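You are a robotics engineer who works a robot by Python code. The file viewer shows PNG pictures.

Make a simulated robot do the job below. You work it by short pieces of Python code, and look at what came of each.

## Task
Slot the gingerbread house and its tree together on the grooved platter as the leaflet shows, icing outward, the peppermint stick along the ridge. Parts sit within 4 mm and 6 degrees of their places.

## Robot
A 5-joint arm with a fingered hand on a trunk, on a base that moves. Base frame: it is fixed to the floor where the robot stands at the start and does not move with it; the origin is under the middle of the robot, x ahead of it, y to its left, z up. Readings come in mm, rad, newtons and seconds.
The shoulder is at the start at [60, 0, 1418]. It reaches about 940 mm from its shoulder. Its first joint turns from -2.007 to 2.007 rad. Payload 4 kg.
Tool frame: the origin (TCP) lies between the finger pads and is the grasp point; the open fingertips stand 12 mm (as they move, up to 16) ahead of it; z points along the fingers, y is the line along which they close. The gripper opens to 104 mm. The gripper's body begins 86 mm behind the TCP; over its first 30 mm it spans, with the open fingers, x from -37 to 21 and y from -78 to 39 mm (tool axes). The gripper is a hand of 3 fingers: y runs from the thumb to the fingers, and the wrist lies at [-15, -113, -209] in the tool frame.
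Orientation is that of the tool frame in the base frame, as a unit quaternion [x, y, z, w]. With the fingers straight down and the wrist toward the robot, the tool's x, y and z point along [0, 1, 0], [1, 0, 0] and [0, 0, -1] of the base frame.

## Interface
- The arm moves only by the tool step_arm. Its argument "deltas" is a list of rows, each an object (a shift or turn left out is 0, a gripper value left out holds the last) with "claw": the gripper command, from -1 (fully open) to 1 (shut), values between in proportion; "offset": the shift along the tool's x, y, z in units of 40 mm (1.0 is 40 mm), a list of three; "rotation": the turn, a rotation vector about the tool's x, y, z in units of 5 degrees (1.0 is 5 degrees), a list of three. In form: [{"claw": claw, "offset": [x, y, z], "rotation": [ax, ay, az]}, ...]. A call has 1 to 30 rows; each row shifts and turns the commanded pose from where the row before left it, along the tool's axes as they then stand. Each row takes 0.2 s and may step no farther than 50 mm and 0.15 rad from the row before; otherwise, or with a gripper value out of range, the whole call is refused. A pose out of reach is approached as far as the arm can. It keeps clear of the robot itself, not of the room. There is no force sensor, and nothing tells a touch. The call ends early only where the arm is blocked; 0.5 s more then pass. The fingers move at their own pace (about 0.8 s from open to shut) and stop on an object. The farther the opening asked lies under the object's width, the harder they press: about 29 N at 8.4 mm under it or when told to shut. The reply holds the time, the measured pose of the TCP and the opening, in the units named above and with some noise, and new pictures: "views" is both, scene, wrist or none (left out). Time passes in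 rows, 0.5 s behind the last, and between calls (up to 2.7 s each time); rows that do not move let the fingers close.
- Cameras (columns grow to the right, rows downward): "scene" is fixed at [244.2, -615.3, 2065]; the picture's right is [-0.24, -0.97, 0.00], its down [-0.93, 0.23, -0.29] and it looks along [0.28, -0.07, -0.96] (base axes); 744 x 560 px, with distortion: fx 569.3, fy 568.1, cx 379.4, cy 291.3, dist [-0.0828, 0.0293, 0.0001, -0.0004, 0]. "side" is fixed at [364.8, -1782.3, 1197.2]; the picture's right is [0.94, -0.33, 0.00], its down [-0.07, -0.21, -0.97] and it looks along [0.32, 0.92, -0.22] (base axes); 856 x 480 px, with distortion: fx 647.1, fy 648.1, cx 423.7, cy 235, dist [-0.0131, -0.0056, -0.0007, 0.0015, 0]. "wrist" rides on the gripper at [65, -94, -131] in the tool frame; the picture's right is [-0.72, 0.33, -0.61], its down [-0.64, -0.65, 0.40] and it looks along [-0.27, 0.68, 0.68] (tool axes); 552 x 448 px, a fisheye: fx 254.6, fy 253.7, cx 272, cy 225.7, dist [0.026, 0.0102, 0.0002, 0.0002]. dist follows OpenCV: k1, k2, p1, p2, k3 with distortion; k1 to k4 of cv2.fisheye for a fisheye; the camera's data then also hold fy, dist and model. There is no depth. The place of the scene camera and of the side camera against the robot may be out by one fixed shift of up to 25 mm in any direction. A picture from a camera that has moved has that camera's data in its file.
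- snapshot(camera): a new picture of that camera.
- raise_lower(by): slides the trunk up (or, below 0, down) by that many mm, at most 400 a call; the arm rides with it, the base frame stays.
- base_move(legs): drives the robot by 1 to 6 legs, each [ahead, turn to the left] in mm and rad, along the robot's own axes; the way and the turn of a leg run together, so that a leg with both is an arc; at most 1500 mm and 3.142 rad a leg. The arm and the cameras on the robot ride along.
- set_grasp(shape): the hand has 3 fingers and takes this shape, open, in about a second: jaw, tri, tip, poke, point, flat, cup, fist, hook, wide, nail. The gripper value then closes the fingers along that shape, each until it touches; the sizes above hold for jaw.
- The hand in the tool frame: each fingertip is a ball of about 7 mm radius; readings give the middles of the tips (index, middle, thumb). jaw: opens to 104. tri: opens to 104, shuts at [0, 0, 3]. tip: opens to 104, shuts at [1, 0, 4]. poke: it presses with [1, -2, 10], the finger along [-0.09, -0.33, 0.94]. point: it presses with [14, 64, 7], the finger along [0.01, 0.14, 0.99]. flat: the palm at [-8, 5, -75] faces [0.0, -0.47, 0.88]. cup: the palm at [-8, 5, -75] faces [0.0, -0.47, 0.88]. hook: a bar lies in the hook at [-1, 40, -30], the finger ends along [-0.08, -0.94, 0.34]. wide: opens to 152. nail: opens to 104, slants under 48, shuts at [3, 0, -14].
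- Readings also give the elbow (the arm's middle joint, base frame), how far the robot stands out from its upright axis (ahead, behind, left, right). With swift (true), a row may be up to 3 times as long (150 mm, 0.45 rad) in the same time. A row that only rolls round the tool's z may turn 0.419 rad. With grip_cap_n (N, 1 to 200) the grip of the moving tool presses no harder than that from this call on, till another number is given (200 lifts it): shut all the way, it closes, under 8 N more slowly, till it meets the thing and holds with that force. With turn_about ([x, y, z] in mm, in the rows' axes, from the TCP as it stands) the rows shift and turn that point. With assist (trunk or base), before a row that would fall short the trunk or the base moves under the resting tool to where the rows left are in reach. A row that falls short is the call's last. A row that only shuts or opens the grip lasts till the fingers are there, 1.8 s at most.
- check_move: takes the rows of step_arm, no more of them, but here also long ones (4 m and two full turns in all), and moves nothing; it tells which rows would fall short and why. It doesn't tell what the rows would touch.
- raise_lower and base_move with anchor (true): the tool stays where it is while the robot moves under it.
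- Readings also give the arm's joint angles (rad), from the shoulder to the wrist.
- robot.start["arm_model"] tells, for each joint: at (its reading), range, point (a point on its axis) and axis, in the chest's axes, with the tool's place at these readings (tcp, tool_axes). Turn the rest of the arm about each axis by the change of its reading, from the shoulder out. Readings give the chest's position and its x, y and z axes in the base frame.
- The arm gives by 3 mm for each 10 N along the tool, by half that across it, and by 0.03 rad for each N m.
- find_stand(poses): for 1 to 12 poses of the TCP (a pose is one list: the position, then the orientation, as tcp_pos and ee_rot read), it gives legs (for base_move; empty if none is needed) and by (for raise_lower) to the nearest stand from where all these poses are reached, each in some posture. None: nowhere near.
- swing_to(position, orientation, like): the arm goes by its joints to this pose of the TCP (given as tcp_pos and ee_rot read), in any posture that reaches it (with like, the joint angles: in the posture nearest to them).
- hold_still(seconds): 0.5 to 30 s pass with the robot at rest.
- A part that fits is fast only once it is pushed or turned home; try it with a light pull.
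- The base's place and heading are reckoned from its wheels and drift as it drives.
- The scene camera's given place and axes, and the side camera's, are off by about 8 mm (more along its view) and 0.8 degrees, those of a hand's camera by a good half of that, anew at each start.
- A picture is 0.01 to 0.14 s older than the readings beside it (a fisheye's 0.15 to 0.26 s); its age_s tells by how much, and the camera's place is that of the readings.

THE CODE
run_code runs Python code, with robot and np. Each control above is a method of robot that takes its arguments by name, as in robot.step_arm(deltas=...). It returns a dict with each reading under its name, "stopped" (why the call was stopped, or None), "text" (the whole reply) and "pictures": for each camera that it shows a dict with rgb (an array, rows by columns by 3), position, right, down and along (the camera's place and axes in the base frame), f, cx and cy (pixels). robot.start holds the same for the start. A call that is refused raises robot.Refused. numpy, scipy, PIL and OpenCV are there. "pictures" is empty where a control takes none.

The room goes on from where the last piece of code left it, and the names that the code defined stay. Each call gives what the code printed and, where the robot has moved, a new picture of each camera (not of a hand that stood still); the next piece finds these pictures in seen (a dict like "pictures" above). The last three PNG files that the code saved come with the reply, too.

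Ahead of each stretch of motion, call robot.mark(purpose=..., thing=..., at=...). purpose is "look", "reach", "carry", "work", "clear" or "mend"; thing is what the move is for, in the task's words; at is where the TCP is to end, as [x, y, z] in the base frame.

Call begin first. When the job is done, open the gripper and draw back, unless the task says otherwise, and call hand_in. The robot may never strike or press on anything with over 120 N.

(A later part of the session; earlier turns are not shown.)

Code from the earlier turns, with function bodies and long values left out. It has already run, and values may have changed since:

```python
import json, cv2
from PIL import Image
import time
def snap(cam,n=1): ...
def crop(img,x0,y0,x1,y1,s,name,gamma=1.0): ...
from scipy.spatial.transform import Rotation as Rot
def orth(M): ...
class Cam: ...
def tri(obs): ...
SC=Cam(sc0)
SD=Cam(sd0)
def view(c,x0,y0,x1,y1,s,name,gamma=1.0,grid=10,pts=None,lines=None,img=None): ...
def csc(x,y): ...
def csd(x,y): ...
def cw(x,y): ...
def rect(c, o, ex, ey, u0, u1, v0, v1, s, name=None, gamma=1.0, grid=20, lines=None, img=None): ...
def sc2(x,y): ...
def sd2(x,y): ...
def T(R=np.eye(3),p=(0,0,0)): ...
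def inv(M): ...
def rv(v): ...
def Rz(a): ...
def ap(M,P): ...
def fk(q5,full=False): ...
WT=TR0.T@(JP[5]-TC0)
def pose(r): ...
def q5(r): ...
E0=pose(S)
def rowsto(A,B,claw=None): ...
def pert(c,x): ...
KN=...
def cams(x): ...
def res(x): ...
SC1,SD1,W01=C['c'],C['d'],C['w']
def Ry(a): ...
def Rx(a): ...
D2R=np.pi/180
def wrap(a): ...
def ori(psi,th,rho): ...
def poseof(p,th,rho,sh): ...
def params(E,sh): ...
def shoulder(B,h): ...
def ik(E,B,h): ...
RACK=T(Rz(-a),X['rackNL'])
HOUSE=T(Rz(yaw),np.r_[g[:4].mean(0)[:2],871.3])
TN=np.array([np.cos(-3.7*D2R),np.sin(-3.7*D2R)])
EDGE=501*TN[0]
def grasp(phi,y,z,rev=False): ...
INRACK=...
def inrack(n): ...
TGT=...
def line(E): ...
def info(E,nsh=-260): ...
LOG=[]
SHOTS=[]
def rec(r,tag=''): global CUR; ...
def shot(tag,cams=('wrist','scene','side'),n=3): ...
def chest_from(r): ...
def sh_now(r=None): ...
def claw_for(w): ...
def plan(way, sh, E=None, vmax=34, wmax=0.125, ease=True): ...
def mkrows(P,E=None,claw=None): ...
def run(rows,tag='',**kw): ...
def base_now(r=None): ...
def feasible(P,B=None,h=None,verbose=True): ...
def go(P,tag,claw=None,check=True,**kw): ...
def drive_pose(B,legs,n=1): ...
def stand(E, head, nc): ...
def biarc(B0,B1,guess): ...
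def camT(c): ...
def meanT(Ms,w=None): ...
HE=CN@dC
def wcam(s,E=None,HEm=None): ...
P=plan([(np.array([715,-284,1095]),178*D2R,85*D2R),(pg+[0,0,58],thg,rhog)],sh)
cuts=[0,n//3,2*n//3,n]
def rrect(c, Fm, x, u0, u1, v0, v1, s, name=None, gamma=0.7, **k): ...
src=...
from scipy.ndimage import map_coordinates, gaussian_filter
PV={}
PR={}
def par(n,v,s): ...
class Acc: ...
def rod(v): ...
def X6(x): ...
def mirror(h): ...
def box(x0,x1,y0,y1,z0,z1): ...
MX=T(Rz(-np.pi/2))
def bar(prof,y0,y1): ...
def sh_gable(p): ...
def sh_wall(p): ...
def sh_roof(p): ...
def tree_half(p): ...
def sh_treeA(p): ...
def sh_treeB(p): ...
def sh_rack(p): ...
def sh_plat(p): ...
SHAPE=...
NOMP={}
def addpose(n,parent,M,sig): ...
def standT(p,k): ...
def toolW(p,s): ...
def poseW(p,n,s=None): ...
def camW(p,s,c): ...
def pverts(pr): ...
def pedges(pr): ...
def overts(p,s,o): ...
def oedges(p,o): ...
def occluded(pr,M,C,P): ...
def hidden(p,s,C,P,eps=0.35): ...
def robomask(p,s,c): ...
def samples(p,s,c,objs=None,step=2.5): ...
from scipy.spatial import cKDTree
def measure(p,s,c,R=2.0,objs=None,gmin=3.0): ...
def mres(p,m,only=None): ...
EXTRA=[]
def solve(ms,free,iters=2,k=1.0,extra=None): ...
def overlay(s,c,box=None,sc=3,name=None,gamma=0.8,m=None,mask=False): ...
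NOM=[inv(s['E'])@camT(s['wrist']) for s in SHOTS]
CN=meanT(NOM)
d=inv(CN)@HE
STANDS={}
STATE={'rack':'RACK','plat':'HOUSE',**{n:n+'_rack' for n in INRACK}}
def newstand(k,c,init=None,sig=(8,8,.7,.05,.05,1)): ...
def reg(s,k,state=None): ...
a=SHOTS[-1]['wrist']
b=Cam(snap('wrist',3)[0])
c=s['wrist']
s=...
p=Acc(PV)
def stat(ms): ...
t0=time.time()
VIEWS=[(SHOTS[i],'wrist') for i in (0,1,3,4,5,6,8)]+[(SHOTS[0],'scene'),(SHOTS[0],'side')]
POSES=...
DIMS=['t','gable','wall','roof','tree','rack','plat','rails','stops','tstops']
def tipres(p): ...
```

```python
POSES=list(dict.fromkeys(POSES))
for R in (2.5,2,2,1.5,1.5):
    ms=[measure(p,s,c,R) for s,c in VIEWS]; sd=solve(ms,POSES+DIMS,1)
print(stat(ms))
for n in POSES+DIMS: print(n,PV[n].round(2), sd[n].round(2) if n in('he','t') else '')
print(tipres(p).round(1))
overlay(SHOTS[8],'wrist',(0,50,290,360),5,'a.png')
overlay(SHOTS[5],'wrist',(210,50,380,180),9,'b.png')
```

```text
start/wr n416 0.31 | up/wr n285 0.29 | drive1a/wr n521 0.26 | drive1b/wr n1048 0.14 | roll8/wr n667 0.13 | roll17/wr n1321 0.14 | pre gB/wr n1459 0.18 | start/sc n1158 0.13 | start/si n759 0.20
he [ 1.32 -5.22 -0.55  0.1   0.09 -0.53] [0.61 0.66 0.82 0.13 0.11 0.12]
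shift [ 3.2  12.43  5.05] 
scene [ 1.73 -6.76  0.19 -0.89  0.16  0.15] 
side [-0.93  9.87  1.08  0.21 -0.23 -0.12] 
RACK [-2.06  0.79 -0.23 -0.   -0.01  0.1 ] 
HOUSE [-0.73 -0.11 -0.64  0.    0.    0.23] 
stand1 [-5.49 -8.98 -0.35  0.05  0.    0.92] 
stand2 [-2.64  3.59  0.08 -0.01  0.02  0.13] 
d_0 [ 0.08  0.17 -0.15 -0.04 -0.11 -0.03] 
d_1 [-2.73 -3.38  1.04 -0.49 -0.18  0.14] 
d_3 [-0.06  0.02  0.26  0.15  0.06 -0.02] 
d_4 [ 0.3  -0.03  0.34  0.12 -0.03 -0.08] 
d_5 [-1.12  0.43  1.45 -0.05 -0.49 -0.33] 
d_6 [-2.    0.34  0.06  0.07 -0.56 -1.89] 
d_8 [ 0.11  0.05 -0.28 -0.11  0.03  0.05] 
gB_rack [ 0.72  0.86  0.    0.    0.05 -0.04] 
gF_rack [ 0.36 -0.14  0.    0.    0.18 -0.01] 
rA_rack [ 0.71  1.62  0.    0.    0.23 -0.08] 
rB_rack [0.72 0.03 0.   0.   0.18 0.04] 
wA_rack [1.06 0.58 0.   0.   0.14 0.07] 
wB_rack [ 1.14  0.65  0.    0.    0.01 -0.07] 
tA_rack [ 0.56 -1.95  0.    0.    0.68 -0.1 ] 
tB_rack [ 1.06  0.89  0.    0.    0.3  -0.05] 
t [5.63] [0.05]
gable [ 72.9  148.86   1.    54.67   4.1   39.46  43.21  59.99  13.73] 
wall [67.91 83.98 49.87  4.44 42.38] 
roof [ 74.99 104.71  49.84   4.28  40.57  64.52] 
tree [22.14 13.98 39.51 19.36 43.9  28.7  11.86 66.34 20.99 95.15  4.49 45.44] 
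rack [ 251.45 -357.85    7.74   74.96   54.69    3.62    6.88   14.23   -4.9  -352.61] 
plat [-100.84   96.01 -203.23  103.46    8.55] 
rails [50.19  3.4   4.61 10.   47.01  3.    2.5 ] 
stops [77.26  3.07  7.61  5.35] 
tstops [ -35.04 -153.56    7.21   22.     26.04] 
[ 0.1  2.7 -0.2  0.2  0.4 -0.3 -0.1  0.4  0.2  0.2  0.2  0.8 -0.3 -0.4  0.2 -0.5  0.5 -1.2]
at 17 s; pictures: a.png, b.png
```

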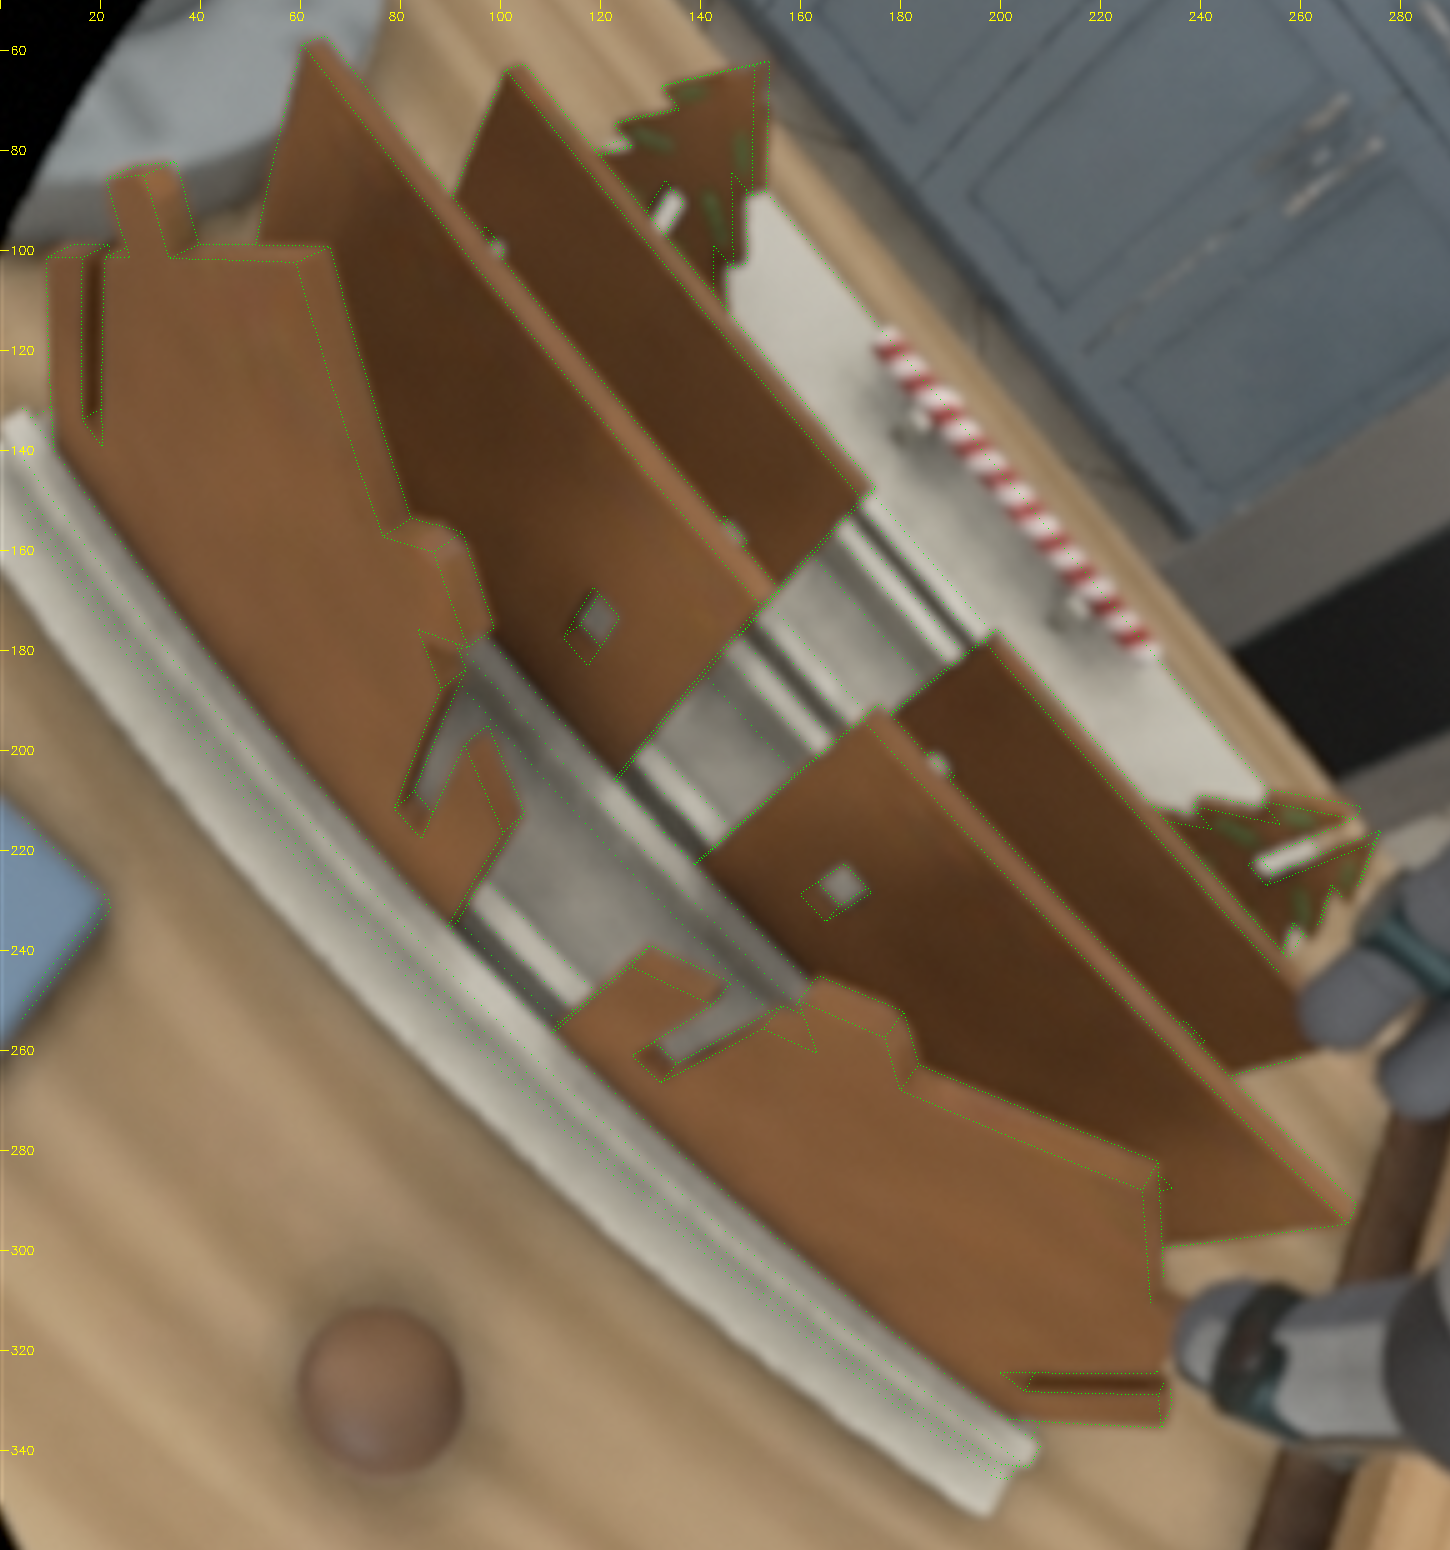

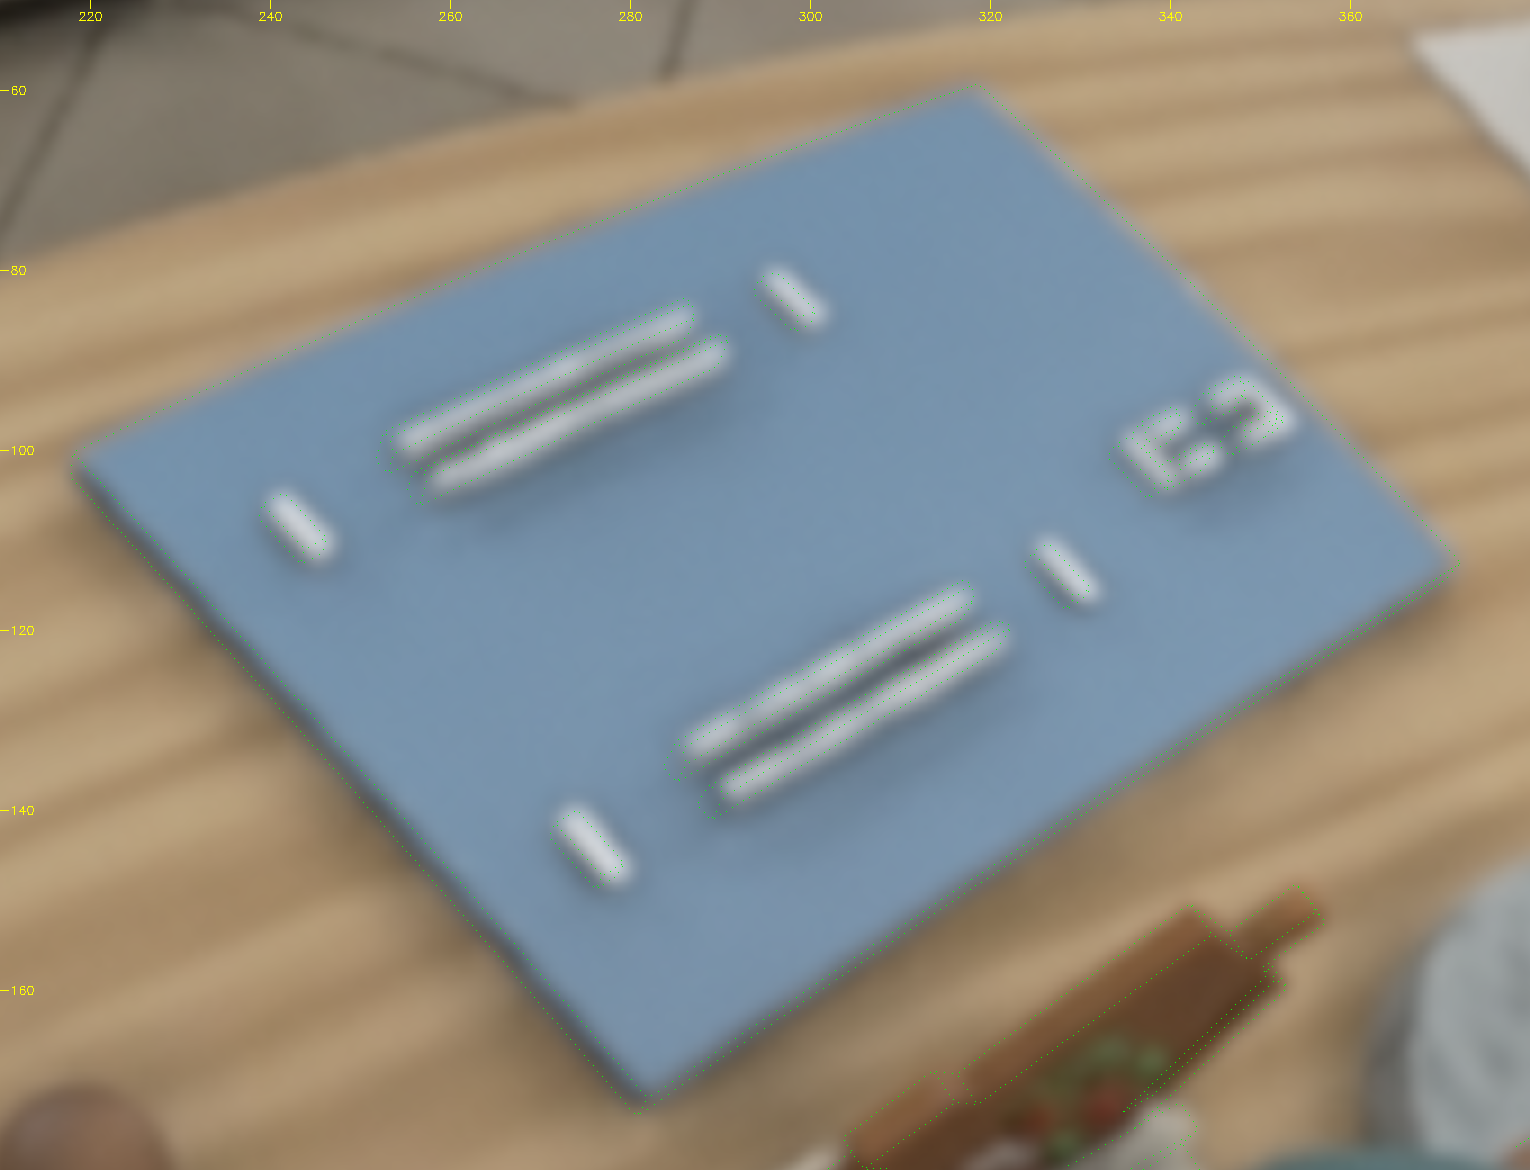

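```python
src=open('fit.py').read()
a=src.index('def measure'); b=src.index('def mres')
ms_src=src[a:b].replace("key='_sm'","key='_sm%.1f'%GAM").replace("[gaussian_filter(s[c].img[...,k],0.5) for k in range(3)]","[gaussian_filter(255*(s[c].img[...,k]/255)**GAM,0.5) for k in range(3)]").replace("lum=g.mean(2);","g=g/(GAM*(np.clip(prof.mean(1),6,255)/255)**((GAM-1)/GAM))[:,None,:]; lum=g.mean(2);")
exec(ms_src); open('measure.py','w').write(ms_src)
PV['rack'][0]=258; PV['rack'][2]=6
import copy
keep=copy.deepcopy(PV); resu={}
for GAM in (1.0,1.6,2.2):
    for n in PV: PV[n][:]=keep[n]
    for R in (2.5,2,1.5,1.5):
        ms=[measure(p,s,c,R) for s,c in VIEWS]; sd=solve(ms,POSES+DIMS,1)
    print(GAM,stat(ms)); resu[GAM]=copy.deepcopy(PV)
    for n in ['he']+DIMS: print('  ',n,PV[n].round(2))
```

```text
1.0 start/wr n418 0.31 | up/wr n288 0.30 | drive1a/wr n516 0.26 | drive1b/wr n1048 0.15 | roll8/wr n672 0.13 | roll17/wr n1328 0.14 | pre gB/wr n1555 0.23 | start/sc n1148 0.12 | start/si n761 0.20
   he [ 1.28 -5.24 -0.41  0.09  0.08 -0.56]
   t [5.63]
   gable [ 72.92 148.7    1.    54.67   4.1   39.22  43.25  60.    13.74]
   wall [67.93 83.83 49.87  4.44 42.23]
   roof [ 75.01 104.56  49.84   4.28  40.35  64.33]
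   tree [22.14 13.93 39.52 19.26 43.8  28.7  11.77 66.24 20.98 95.03  4.51 45.3 ]
   rack [ 255.11 -357.72    7.75   74.91   54.64    3.65    6.76   14.01   -4.87 -352.55]
   plat [-100.65   96.06 -203.21  103.41    8.53]
   rails [50.19  3.7   4.65  9.83 46.79  3.    2.5 ]
   stops [77.35  3.06  7.63  5.62]
   tstops [ -35.25 -154.27    7.07   22.24   25.63]
1.6 start/wr n423 0.29 | up/wr n292 0.26 | drive1a/wr n534 0.22 | drive1b/wr n1059 0.14 | roll8/wr n636 0.12 | roll17/wr n1323 0.14 | pre gB/wr n1545 0.20 | start/sc n1175 0.13 | start/si n750 0.20
   he [ 1.3  -5.25 -0.37  0.09  0.06 -0.56]
   t [5.63]
   gable [ 73.2  149.15   1.    54.66   3.99  39.97  43.13  60.25  13.62]
   wall [68.28 84.28 49.96  4.1  42.19]
   roof [ 75.33 104.88  49.81   4.17  41.24  64.42]
   tree [22.1  13.69 40.51 19.6  44.06 29.05 12.38 66.5  21.3  95.65  4.3  44.97]
   rack [ 255.34 -357.48    8.15   74.71   54.63    3.97    6.33   14.37   -4.93 -352.25]
   plat [-101.06   95.27 -202.88  103.42    9.33]
   rails [49.79  3.39  4.33 10.1  46.78  3.    2.5 ]
   stops [77.34  2.97  6.76  5.55]
   tstops [ -35.34 -153.99    6.75   22.16   25.9 ]
2.2 start/wr n414 0.27 | up/wr n287 0.27 | drive1a/wr n546 0.22 | drive1b/wr n1077 0.15 | roll8/wr n655 0.14 | roll17/wr n1278 0.16 | pre gB/wr n1520 0.20 | start/sc n1210 0.14 | start/si n741 0.21
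   he [ 1.47 -5.33 -0.46  0.07  0.02 -0.58]
   t [5.64]
   gable [ 73.44 149.59   1.    54.66   3.9   40.58  43.1   60.8   13.54]
   wall [68.51 84.66 49.95  3.88 42.15]
   roof [ 75.57 105.18  49.89   3.95  42.12  64.61]
   tree [22.13 13.59 40.97 20.24 44.13 29.31 12.92 66.81 21.58 96.03  4.14 44.66]
   rack [ 254.65 -357.14    8.44   74.48   54.61    4.24    5.99   14.59   -4.84 -352.01]
   plat [-100.94   95.06 -202.61  103.37   10.24]
   rails [49.72  3.38  4.24 10.18 46.93  3.    2.5 ]
   stops [77.36  2.96  6.8   5.11]
   tstops [ -35.53 -153.97    6.38   22.26   25.74]
at 17 s; pictures: none, as the robot has not moved
```

```python
GAM=1.6
for n in PV: PV[n][:]=resu[1.6][n]
KST=2; EW=toolW(p,SHOTS[-1])
def baseW():
    B,h=base_now(); M=standT(p,KST)@T(Rz(B[2]),[B[0],B[1],h]); return np.array([M[0,3],M[1,3],np.arctan2(M[1,0],M[0,0])]),M[2,3]
def shW(): return shoulder(*baseW())
def onman(E):
    sh=shW(); psi,th,rho,off=params(E,sh); return poseof(E[:3,3],th,rho,sh)
def wp(E):
    psi,th,rho,off=params(E,shW()); return (E[:3,3].copy(),th,rho)
def goW(way,tag,claw=None,vmax=34,wmax=0.125,tail=(),ease=True,check=True,**kw):
    # way: world poses or (p,th,rho); claw: one value, or (from,to); tail: claw values of resting rows at the end
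    global EW
    A=onman(EW); Pp=plan([wp(w) if isinstance(w,np.ndarray) else w for w in way],shW(),A,vmax,wmax,ease) if way else []
    if Pp: assert feasible(Pp,*baseW()),'joint limit'
    if isinstance(claw,tuple): claw=np.linspace(claw[0],claw[1],len(Pp))
    rows=mkrows(Pp,A,claw)+[({'offset':[0,0,0]} if c is None else {'claw':float(c)}) for c in tail]
    if check and Pp and len(rows)<=30:
        t=robot.check_move(deltas=rows)['text']; assert t.startswith('every row'),t
    r=run(rows,tag,**kw)
    if 'out of reach' in r['text']: print(r['text'])
    if Pp: EW=Pp[-1]
    D=inv(EW)@standT(p,KST)@pose(r); print('  reading - plan (tool axes) mm',D[:3,3].round(1),'deg',(Rot.from_matrix(D[:3,:3]).as_rotvec()/D2R).round(2),'tips',r['fingertips'])
    return r
def x6(M): return np.r_[M[:3,3],Rot.from_matrix(M[:3,:3]).as_rotvec()/D2R].round(2)
G_gB=grasp(10,0,130,True); Epick=poseW(p,'gB_rack')@G_gB
print('unreachable turn',x6(inv(Epick)@onman(Epick)),'from',x6(inv(EW)@Epick))
r=goW([T(p=[0,0,25])@Epick,Epick],'down gB',claw=(claw_for(34),claw_for(20)),vmax=18,tail=[None])
r=goW([],'shut gB',tail=[1,1],grip_cap_n=20)
s=reg(shot('grip gB'),KST)
```

```text
unreachable turn [ 0.    0.    0.    0.01 -0.03  0.04] from [14.23 -2.07 49.05  0.23 -0.05  0.38]
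rows 4 joint margins [1.86 1.14 0.59 0.39 0.14] max wrist dist 683 off 0.00 deg
down gB t 18.1 stop None tcp [764.0, -297.8, 998.0] w 20.5 q [0.099 1.566 0.627 1.618 2.859] base [195.7, -123.4, -0.202] chest [195.7, -124.6, 1418.3]
  reading - plan (tool axes) mm [ 0.3 -0.1 -0.2] deg [-0.15 -0.03  0.28] tips [[5.7, 14.8, 2.7], [-10.8, 16.9, 3.9], [0.2, -13.6, 2.2]]
shut gB t 20.0 stop None tcp [763.8, -298.1, 998.1] w 2.6 q [0.099 1.566 0.627 1.62  2.857] base [195.7, -123.4, -0.202] chest [195.5, -124.6, 1418.3]
  reading - plan (tool axes) mm [ 0.6  0.1 -0.3] deg [-0.15 -0.03  0.28] tips [[6.4, 5.8, 3.1], [-12.6, 6.6, 4.1], [1.7, -9.6, 2.4]]
at 20 s; pictures: scene, wrist, side
```

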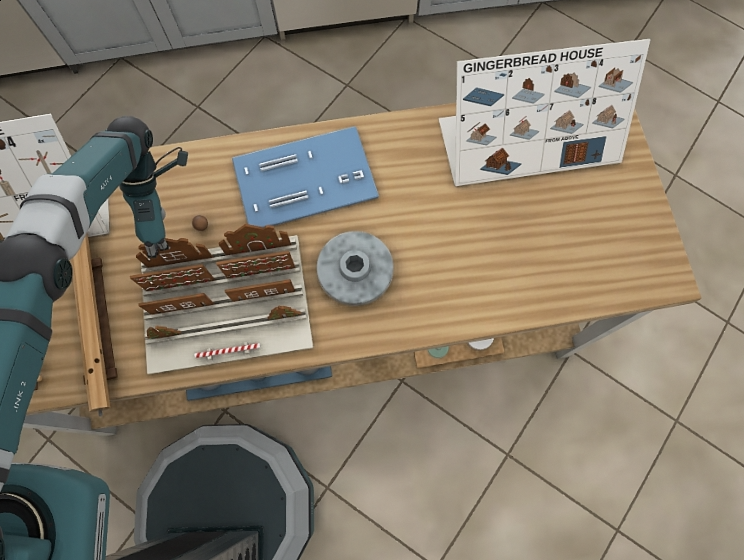

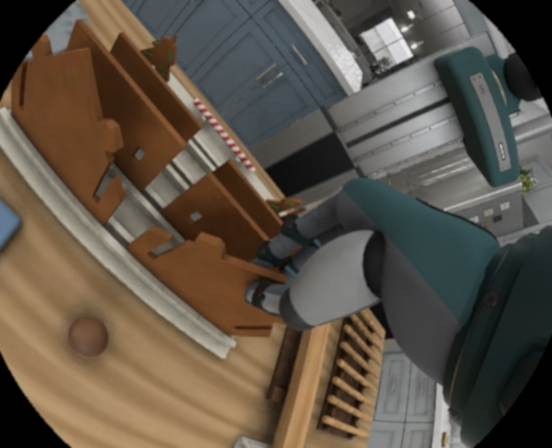

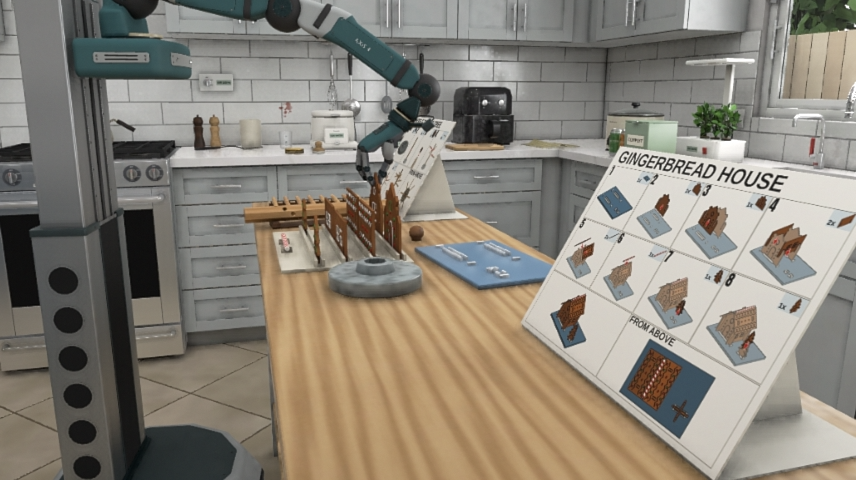

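```python
def inhand(part,s,M=None,sig=(1.5,1,1.5,1.5,2,1.5)):
    # new in-hand pose for this shot, started from the last known one
    old=s['state'][part]; n='%s_h%d'%(part,s['id'])
    if M is None: M=poseW(p,old,s); M=inv(toolW(p,s))@M
    addpose(n,'TOOL',M,sig); s['state'][part]=n; STATE[part]=n; return n
def fit(s,free,Rs=(3,2,1.5),cams=('wrist',),objs=None,extra=(),more=(),show=True):
    free=['d_%d'%s['id']]+list(free)
    for R in Rs:
        ms=[measure(p,s,c,R,objs) for c in cams]+[measure(p,a,c,min(R,1.5),objs) for a,c in more]; ms=[m for m in ms if m is not None and len(m['t'])]
        sd=solve(ms,free,1,extra=list(extra))
    if show:
        print(stat(ms))
        for n in free: print('  ',n,PV[n].round(2),'+-',sd[n].round(2))
    return ms,sd
def hand(part): pa,M=NOMP[STATE[part]]; assert pa=='TOOL'; return M@X6(PV[STATE[part]])
sg=s; n=inhand('gB',s); fit(s,[n]); print('tool in part',x6(inv(G_gB)@inv(hand('gB'))),'part vs rack place',x6(inv(poseW(p,'gB_rack'))@poseW(p,n,s)))
EW=toolW(p,s)
robot.mark(purpose='carry',thing='back gable of the gingerbread house',at=[960,-553,1001])
r=goW([T(p=[0,0,45])@EW],'lift gB',vmax=14,tail=[None])
s=reg(shot('lift gB'),KST); n=inhand('gB',s); fit(s,[n]); print('tool in part',x6(inv(G_gB)@inv(hand('gB'))))
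overlay(s,'wrist',(60,180,320,400),5,'a.png')
```

```text
grip gB/wr n1534 0.21
   d_9 [ 0.05  0.96 -0.05 -0.13 -0.05 -0.12] +- [0.07 0.08 0.11 0.02 0.03 0.02]
   gB_h9 [ 1.01 -3.31  1.05 -0.57  0.6   0.07] +- [0.32 0.24 0.85 0.18 0.26 0.17]
tool in part [-1.45  2.04  1.26  0.45 -0.57  0.29] part vs rack place [-0.17 -3.26  1.09 -0.52  0.7   0.22]
rows 5 joint margins [1.86 1.15 0.6  0.38 0.14] max wrist dist 683 off 0.00 deg
lift gB t 21.6 stop None tcp [763.6, -298.2, 1043.7] w 3.4 q [0.098 1.421 0.784 1.607 2.859] base [195.7, -123.4, -0.202] chest [195.7, -124.6, 1418.3]
  reading - plan (tool axes) mm [ 0.2 -0.4 -0.8] deg [ 0.15 -0.    0.11] tips [[2.4, 5.3, 2.7], [-11.3, 4.9, 2.8], [0.3, -8.4, 2.1]]
lift gB/wr n1332 0.21
   d_10 [-0.74  0.25 -0.29 -0.13  0.04 -0.17] +- [0.11 0.1  0.14 0.03 0.04 0.02]
   gB_h10 [-0.6   1.37  0.8   0.22  0.88 -0.53] +- [0.34 0.68 1.22 0.35 0.3  0.24]
tool in part [-0.43  3.41  1.93  1.22 -0.35 -0.39]
at 22 s; pictures: scene, wrist, side, a.png
```

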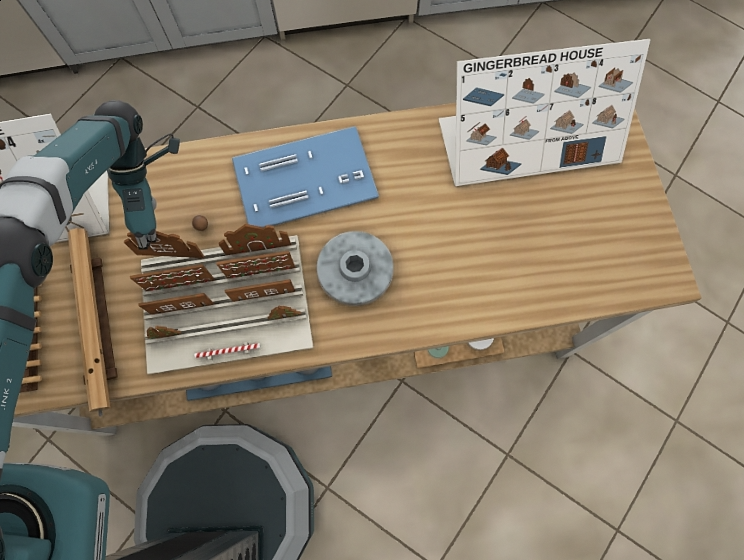

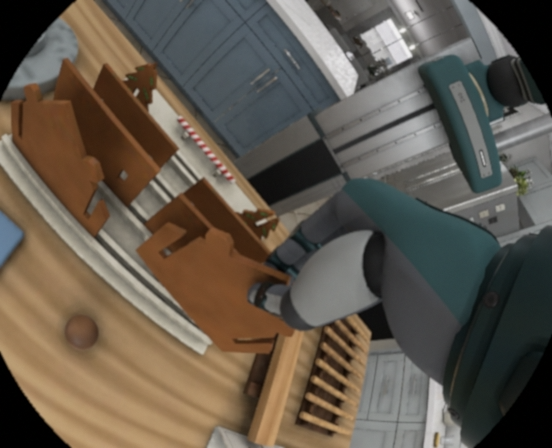

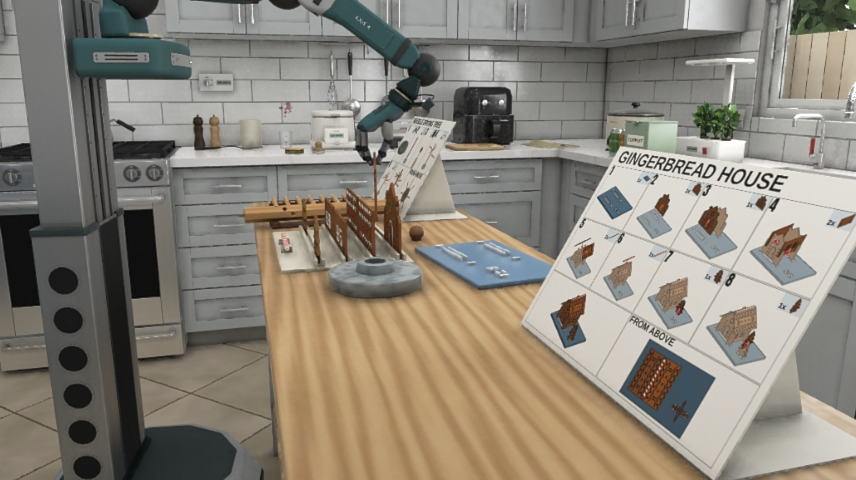

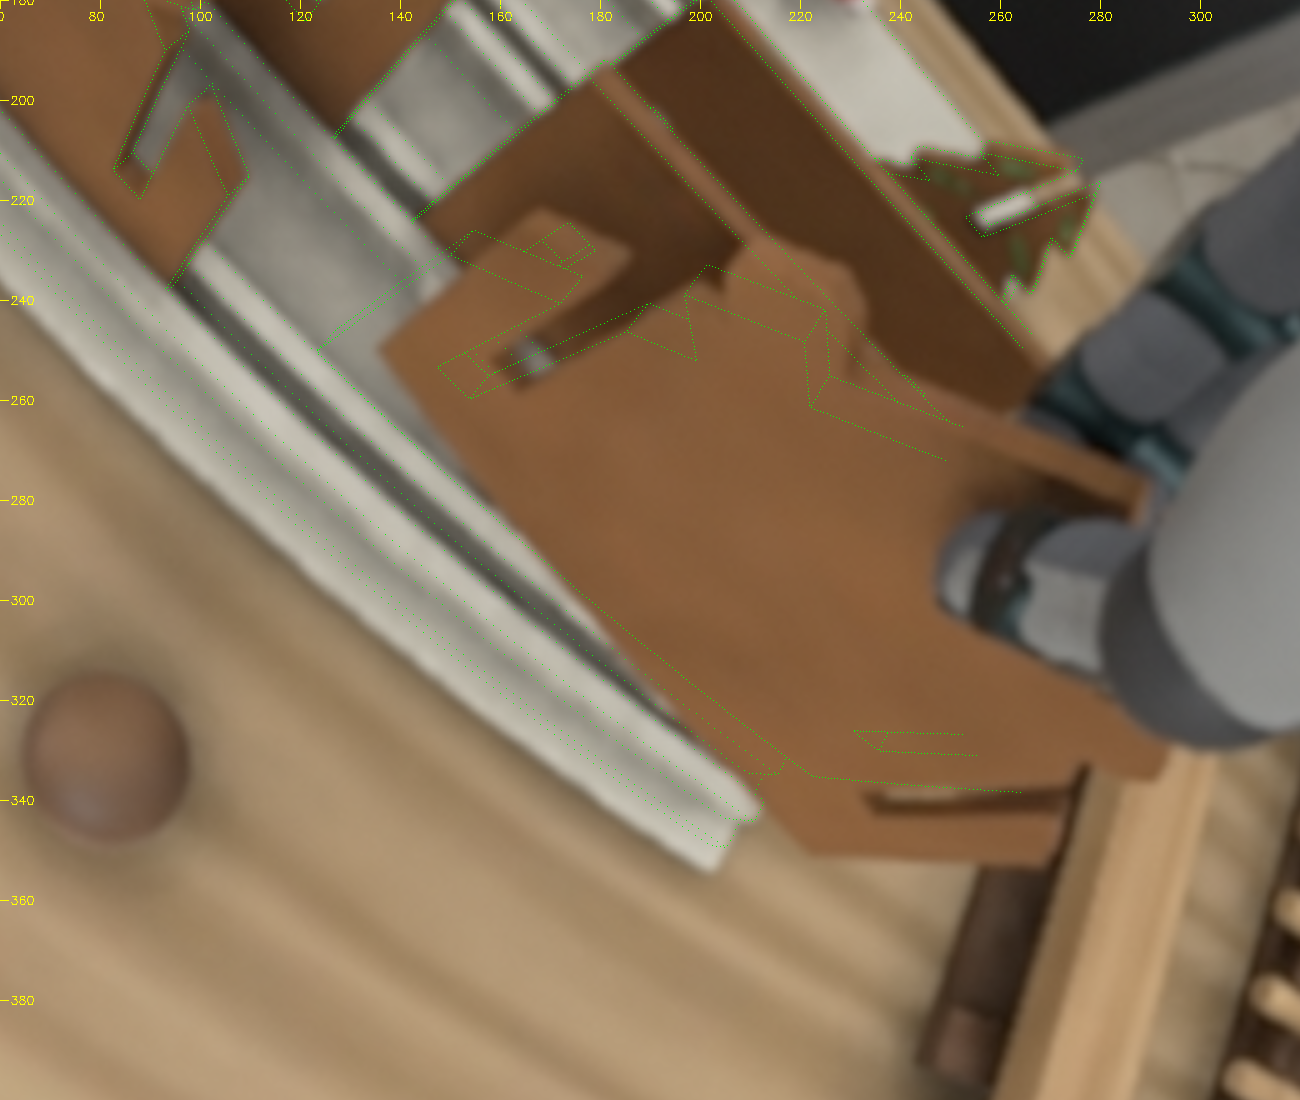

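```python
def ptfit(s,part,pairs,c='wrist',sig=1.0):
    n=s['state'][part]
    def f(p): 
        cam=camW(p,s,c); M=poseW(p,n,s); return np.concatenate([(cam.proj(ap(M,a))-b)/sig for a,b in pairs])
    solve([],[n],4,extra=[f]); print('point residuals',(f(p)*sig).round(1))
def pivot(part,s,G,sig):
    # in-hand pose whose free parameters turn the part about the grasp point
    n='%s_h%d'%(part,s['id']); addpose(n+'_g','TOOL',np.eye(4),sig); addpose(n,n+'_g',inv(G),1e-4); s['state'][part]=n; STATE[part]=n; return n+'_g'
ng=pivot('gB',s,G_gB,[3,2,3,10,10,20])
def f(p):
    cam=camW(p,s,'wrist'); M=poseW(p,s['state']['gB'],s)
    return np.concatenate([(cam.proj(ap(M,a))-b) for a,b in [([2.8,-73,0],[135.5,250]),([2.8,73,0],[222,350.5]),([2.8,73,76],[270,353]),([-2.8,0,149],[289.5,277]),([-2.8,-73,76],[168,221.5]),([-2.8,-58.7,90.5],[186.5,230.5])]])
solve([],[ng],5,extra=[f]); print(f(p).round(1),PV[ng])
ms,sd=fit(s,[ng],cams=('wrist','scene','side'))
def hand(part,s=None):
    s=s or SHOTS[-1]; return inv(toolW(p,s))@poseW(p,STATE[part],s)
print('gable vs rack',x6(inv(poseW(p,'gB_rack'))@poseW(p,STATE['gB'],s)))
print('tips in part frame',ap(inv(hand('gB')),s['r']['fingertips']))
overlay(s,'wrist',(110,180,340,380),5,'a.png')
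Image.fromarray(np.hstack([overlay(s,'side',(335,110,425,240),7),overlay(s,'scene',(110,170,220,300),7)])).save('b.png')
```

```text
[-0.2 -0.1  0.4 -0.1 -0.7 -0.1 -0.1 -0.6  0.   0.4  0.6  0.3] [-0.54  -2.289 -2.302  2.324 -2.874 10.782]
lift gB/wr n1478 0.20 | lift gB/sc n1150 0.13 | lift gB/si n797 0.20
   d_10 [-0.71  0.22 -0.33 -0.12  0.03 -0.16] +- [0.11 0.09 0.14 0.03 0.04 0.02]
   gB_h10_g [-1.35 -1.18 -1.73  3.19 -2.44 10.84] +- [0.14 0.14 0.2  0.08 0.11 0.07]
gable vs rack [  3.16   6.83  48.52   2.35  -1.03 -11.29]
tips in part frame [[ -5.869  -4.342 125.278]
 [ -8.073   9.075 127.004]
 [  7.199   0.286 125.799]]
at 22 s; pictures: a.png, b.png
```

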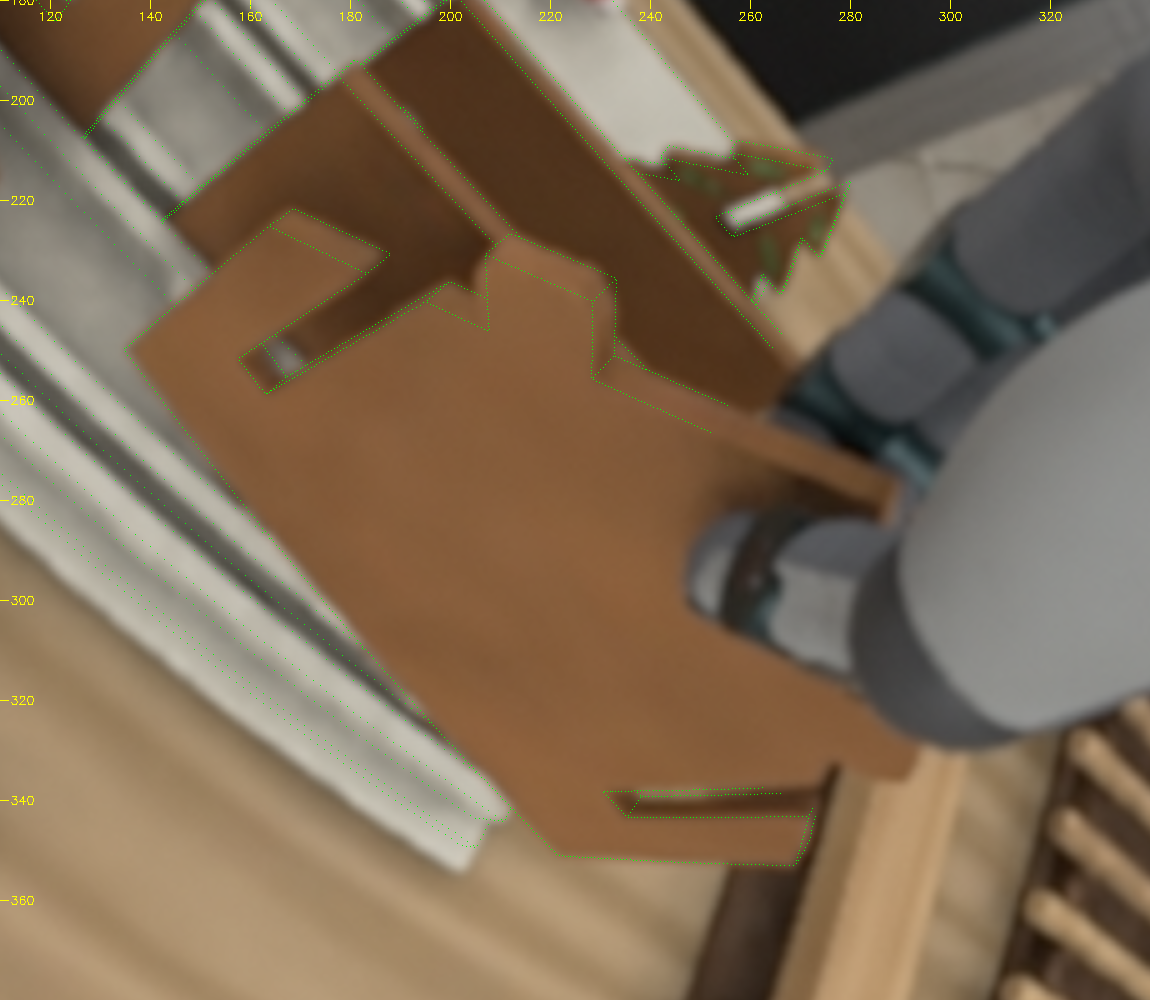

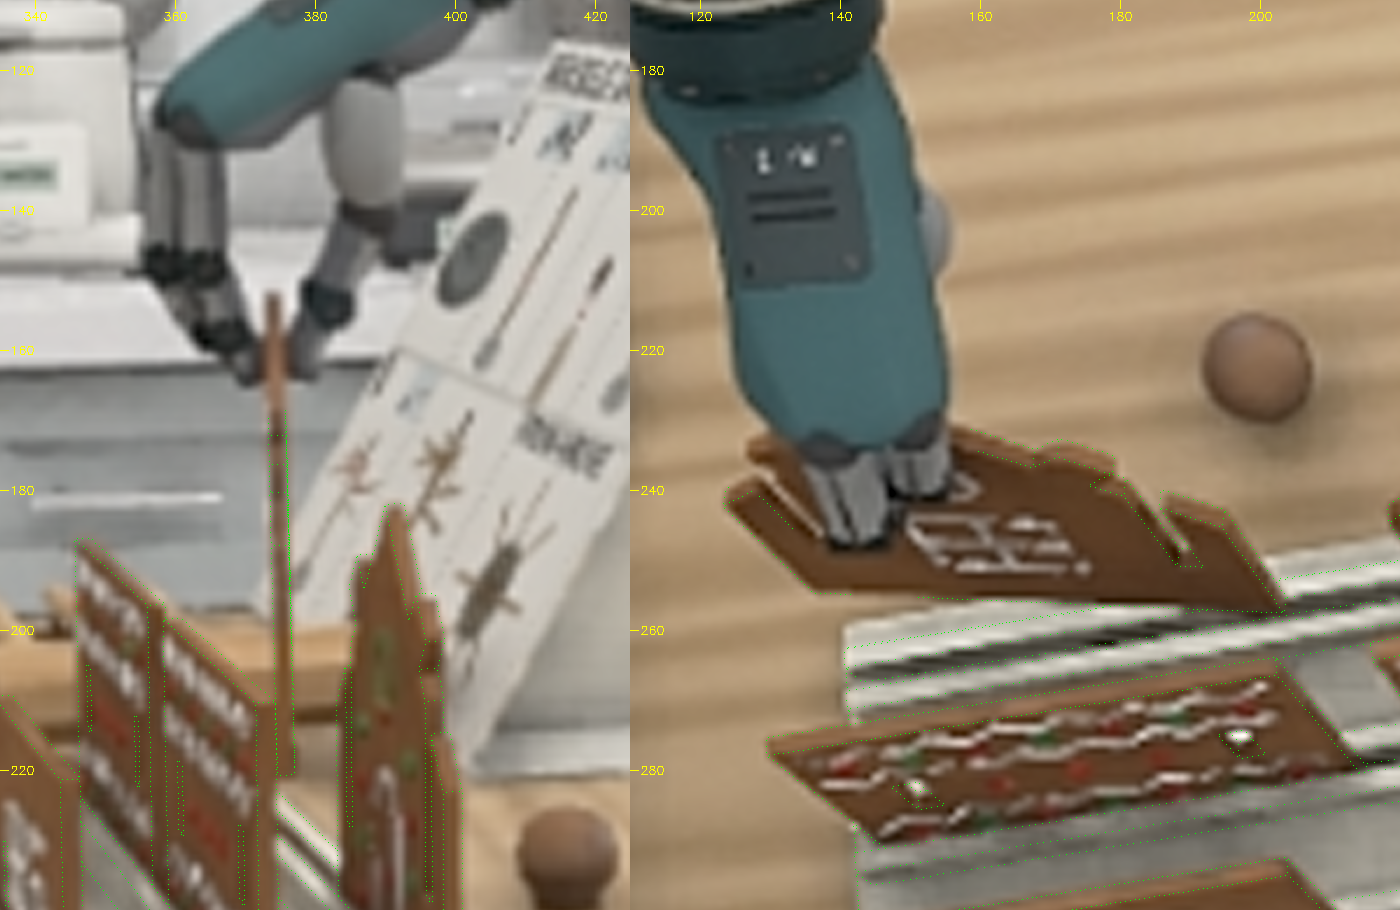

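```python
def sdf_prism(pr,M,P):
    loops,x0,x1,L=pr; q=ap(inv(M if L is None else M@L),P)
    U=np.concatenate([np.array(l,float) for l in loops]); V=np.concatenate([np.roll(np.array(l,float),-1,0) for l in loops]); e=V-U; a=q[:,1:]
    w=a[:,None]-U[None]; t=np.clip((w*e).sum(2)/((e*e).sum(1)+1e-12),0,1); d=np.linalg.norm(w-t[...,None]*e,axis=2).min(1)
    ay=a[:,1:2]; ins=(((U[:,1]>ay)!=(V[:,1]>ay))&(a[:,0:1]<U[:,0]+(ay-U[:,1])*e[:,0]/np.where(e[:,1]==0,1e-9,e[:,1]))).sum(1)%2==1
    d=np.where(ins,-d,d); dx=np.maximum(x0-q[:,0],q[:,0]-x1)
    return np.hypot(np.maximum(d,0),np.maximum(dx,0))+np.minimum(np.maximum(d,dx),0)
SCc=camW(p,SHOTS[0],'scene'); SDc=camW(p,SHOTS[0],'side')
DISC=tri([(SCc,csc(1174,768)),(SDc,csd(702,527))])[0]; KNOB=tri([(SCc,csc(400,565)),(SDc,csd(907,388))])[0]
PIN=tri([(SCc,[100,414]),(camW(p,SHOTS[0],'wrist'),[146.5,194])])[0]; PEND=tri([(SCc,[78,232]),(camW(p,SHOTS[4],'wrist'),[82,162])])[0]
STK=[tri([(SCc,csc(378,1228)),(SDc,csd(243,400))])[0],tri([(SCc,csc(698,1176)),(SDc,csd(260,467))])[0]]
print(DISC,KNOB,PIN,PEND,STK,SCc.onz([[317,268],[393.5,268]],892))
def sd_seg(P,a,b,r):
    e=b-a; t=np.clip((P-a)@e/(e@e),0,1); return np.linalg.norm(P-a-t[:,None]*e,axis=1)-r
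def sd_cyl(P,c,r,z):
    d=np.hypot(P[:,0]-c[0],P[:,1]-c[1])-r; dz=P[:,2]-z; return np.hypot(np.maximum(d,0),np.maximum(dz,0))+np.minimum(np.maximum(d,dz),0)
def env(P,state,skip=()):
    o={'table':np.where(P[:,:2]@TN-EDGE>-60,P[:,2]-862,999),'disc':np.minimum(sd_cyl(P,[DISC[0],DISC[1]],86,893),sd_cyl(P,DISC,36,DISC[2]+1)),'knob':np.linalg.norm(P-KNOB,axis=1)-18,'post':sd_seg(P,PIN+[18,0,0],np.r_[PEND[:2],PIN[2]],23)}
    if STK is not None: o['stick']=sd_seg(P,STK[0],STK[1],5)
    for n,pn in state.items():
        if n in skip: continue
        M=poseW(p,pn,SHOTS[-1]) if isinstance(pn,str) else pn; o[n]=np.min([sdf_prism(pr,M,P) for pr in SHAPE[n](p)],0)
    return {k:v for k,v in o.items() if k not in skip}
def handmodel(w=3):
    g=max(w,3)/2; C=[]
    for nm,xt,xb in(('index',6,12),('middle',-11,-18)):
        C+=[(nm,[xt,7+g,4],[xt+(xb-xt)*.15,17+g*.9,-9],7),(nm,[xt+(xb-xt)*.15,17+g*.9,-9],[xt+(xb-xt)*.45,28+g*.6,-33],8.5),(nm,[xt+(xb-xt)*.45,28+g*.6,-33],[xb,28,-82],9.5)]
    C+=[('thumb',[0,-7.5-g,3],[0,-18-g*.85,-16],7.5),('thumb',[0,-18-g*.85,-16],[0,-30-g*.5,-48],10),('thumb',[0,-30-g*.5,-48],[3,-30,-97],15)]
    C+=[('palm',[6,24,-90],[0,-50,-134],16),('palm',[-22,24,-90],[-28,-50,-134],16),('ring',[-15,-72,-154],[-15,-90,-178],38),('wrist',[-15,-95,-185],WT,47)]
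    C+=[('cam',[72,-98,-143],[74,-104,-149],20),('cam',[72,-100,-145],[15,-90,-172],8)]
    P=np.concatenate([np.linspace(a,b,7) for n,a,b,r in C]); return P,np.repeat([c[3] for c in C],7),np.repeat([c[0] for c in C],7)
def partpts(n):
    pr=SHAPE[n](p)[0]; V=pverts(pr); E=pedges(pr)
    return np.concatenate([np.linspace(V[a],V[b],max(2,int(np.linalg.norm(V[a]-V[b])/3))) for a,b in E])
def clear(Es,w=3,held=None,state=None,skip=(),top=5,B=None,h=None,Hm=None):
    state=dict(STATE if state is None else state); Hp,Hr,Hn=handmodel(w); best={}
    if held: Hm=hand(held) if Hm is None else Hm; pp=ap(Hm,partpts(held)); state.pop(held,None); Hp=np.r_[Hp,pp]; Hr=np.r_[Hr,np.zeros(len(pp))]; Hn=np.r_[Hn,[held]*len(pp)]
    for i,E in enumerate(Es):
        P=ap(E,Hp); r=Hr; nm=Hn
        if B is not None:
            q=ik(E,B,h)[0]; _,el,wr=fk(q,True); Cm=T(Rz(B[2]),[B[0],B[1],h]); P=np.r_[P,ap(Cm,np.linspace(wr,el,10))]; r=np.r_[r,np.linspace(47,62,10)]; nm=np.r_[nm,['forearm']*10]
        for o,d in env(P,state,skip).items():
            d=d-r
            for a in np.unique(nm):
                v=d[nm==a].min()
                if v<best.get((a,o),(1e9,))[0]: best[(a,o)]=(v,i)
    L=sorted(best.items(),key=lambda a:a[1][0])[:top]
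    print('  clear:',', '.join('%s-%s %.1f@%d'%(a,o,v,i) for (a,o),(v,i) in L)); return L[0][1][0]
def houseW(): return poseW(p,'HOUSE')
EW=toolW(p,s); Eplace=houseW()@TGT['gB']@inv(hand('gB')); print(info(Eplace,-243))
w_,d_=line(Eplace); _,thp,rhop,_=params(Eplace,w_[:2]-600*d_); _,th0,rho0,_=params(EW,shW())
way=[(EW[:3,3]+[0,0,60],th0,rho0),(np.array([775,-292,1160]),180*D2R,75*D2R),(np.array([785,-300,1175]),thp,rhop)]
Pp=plan(way,shW(),onman(EW),30,0.125); feasible(Pp,*baseW()); clear(Pp,held='gB')
```

```text
[ 658.365 -671.384  906.517] [ 844.754 -351.405  878.502] [461.901 -92.086 896.533] [887.792 -73.485 879.262] [array([ 542.811, -299.079,  883.171]), array([ 532.888, -435.67 ,  884.344])] [[ 670.897 -590.053  892.   ]
 [ 632.599 -752.859  892.   ]]
psi   4.6 th 140.9 roll  -12.3 reach  627 wrist z 1205 shoulder  217  -619
rows 30 joint margins [1.79 0.95 0.58 0.38 0.14] max wrist dist 667 off 0.00 deg
  clear: gB-rA 36.9@0, gB-gF 40.3@0, gB-rack 46.0@0, gB-rB 52.6@0, gB-table 66.2@0
at 22 s; pictures: none, as the robot has not moved
```

```python
r=goW(way,'turn gB',vmax=30,tail=[None],check=False)
s=reg(shot('turned gB'),KST); Hprev=hand('gB',SHOTS[-2])
ng=pivot('gB',s,inv(Hprev),[1.5,1.5,1.5,4,4,4]); ms,sd=fit(s,[ng],Rs=(5,4,3,2,1.5),cams=('wrist','scene','side'))
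overlay(s,'wrist',(60,100,360,400),4,'a.png')
```

```text
rows 30 joint margins [1.79 0.95 0.58 0.38 0.14] max wrist dist 667 off 0.00 deg
turn gB t 28.8 stop None tcp [787.0, -305.8, 1172.5] w 3.6 q [ 0.12   0.634  1.99  -0.168 -0.22 ] base [195.7, -123.4, -0.202] chest [195.6, -124.6, 1418.3]
turn gB t 29.3 stop None tcp [787.0, -305.8, 1172.5] w 3.6 q [ 0.12   0.634  1.99  -0.168 -0.22 ] base [195.7, -123.4, -0.202] chest [195.6, -124.6, 1418.3]
  reading - plan (tool axes) mm [ 0.  -0.1  2.4] deg [ 0.13 -0.26 -0.34] tips [[2.4, 5.3, 2.7], [-10.4, 6.1, 3.1], [-2.1, -9.3, 2.1]]
turned gB/wr n879 0.18 | turned gB/sc n1145 0.13 | turned gB/si n744 0.23
   d_11 [ 0.78  0.14  1.44 -0.08  0.02 -0.06] +- [0.28 0.18 0.26 0.04 0.05 0.02]
   gB_h11_g [-1.71  3.37  1.63  0.51 -0.47 -2.07] +- [0.19 0.26 0.39 0.13 0.13 0.17]
at 29 s; pictures: scene, wrist, side, a.png
```

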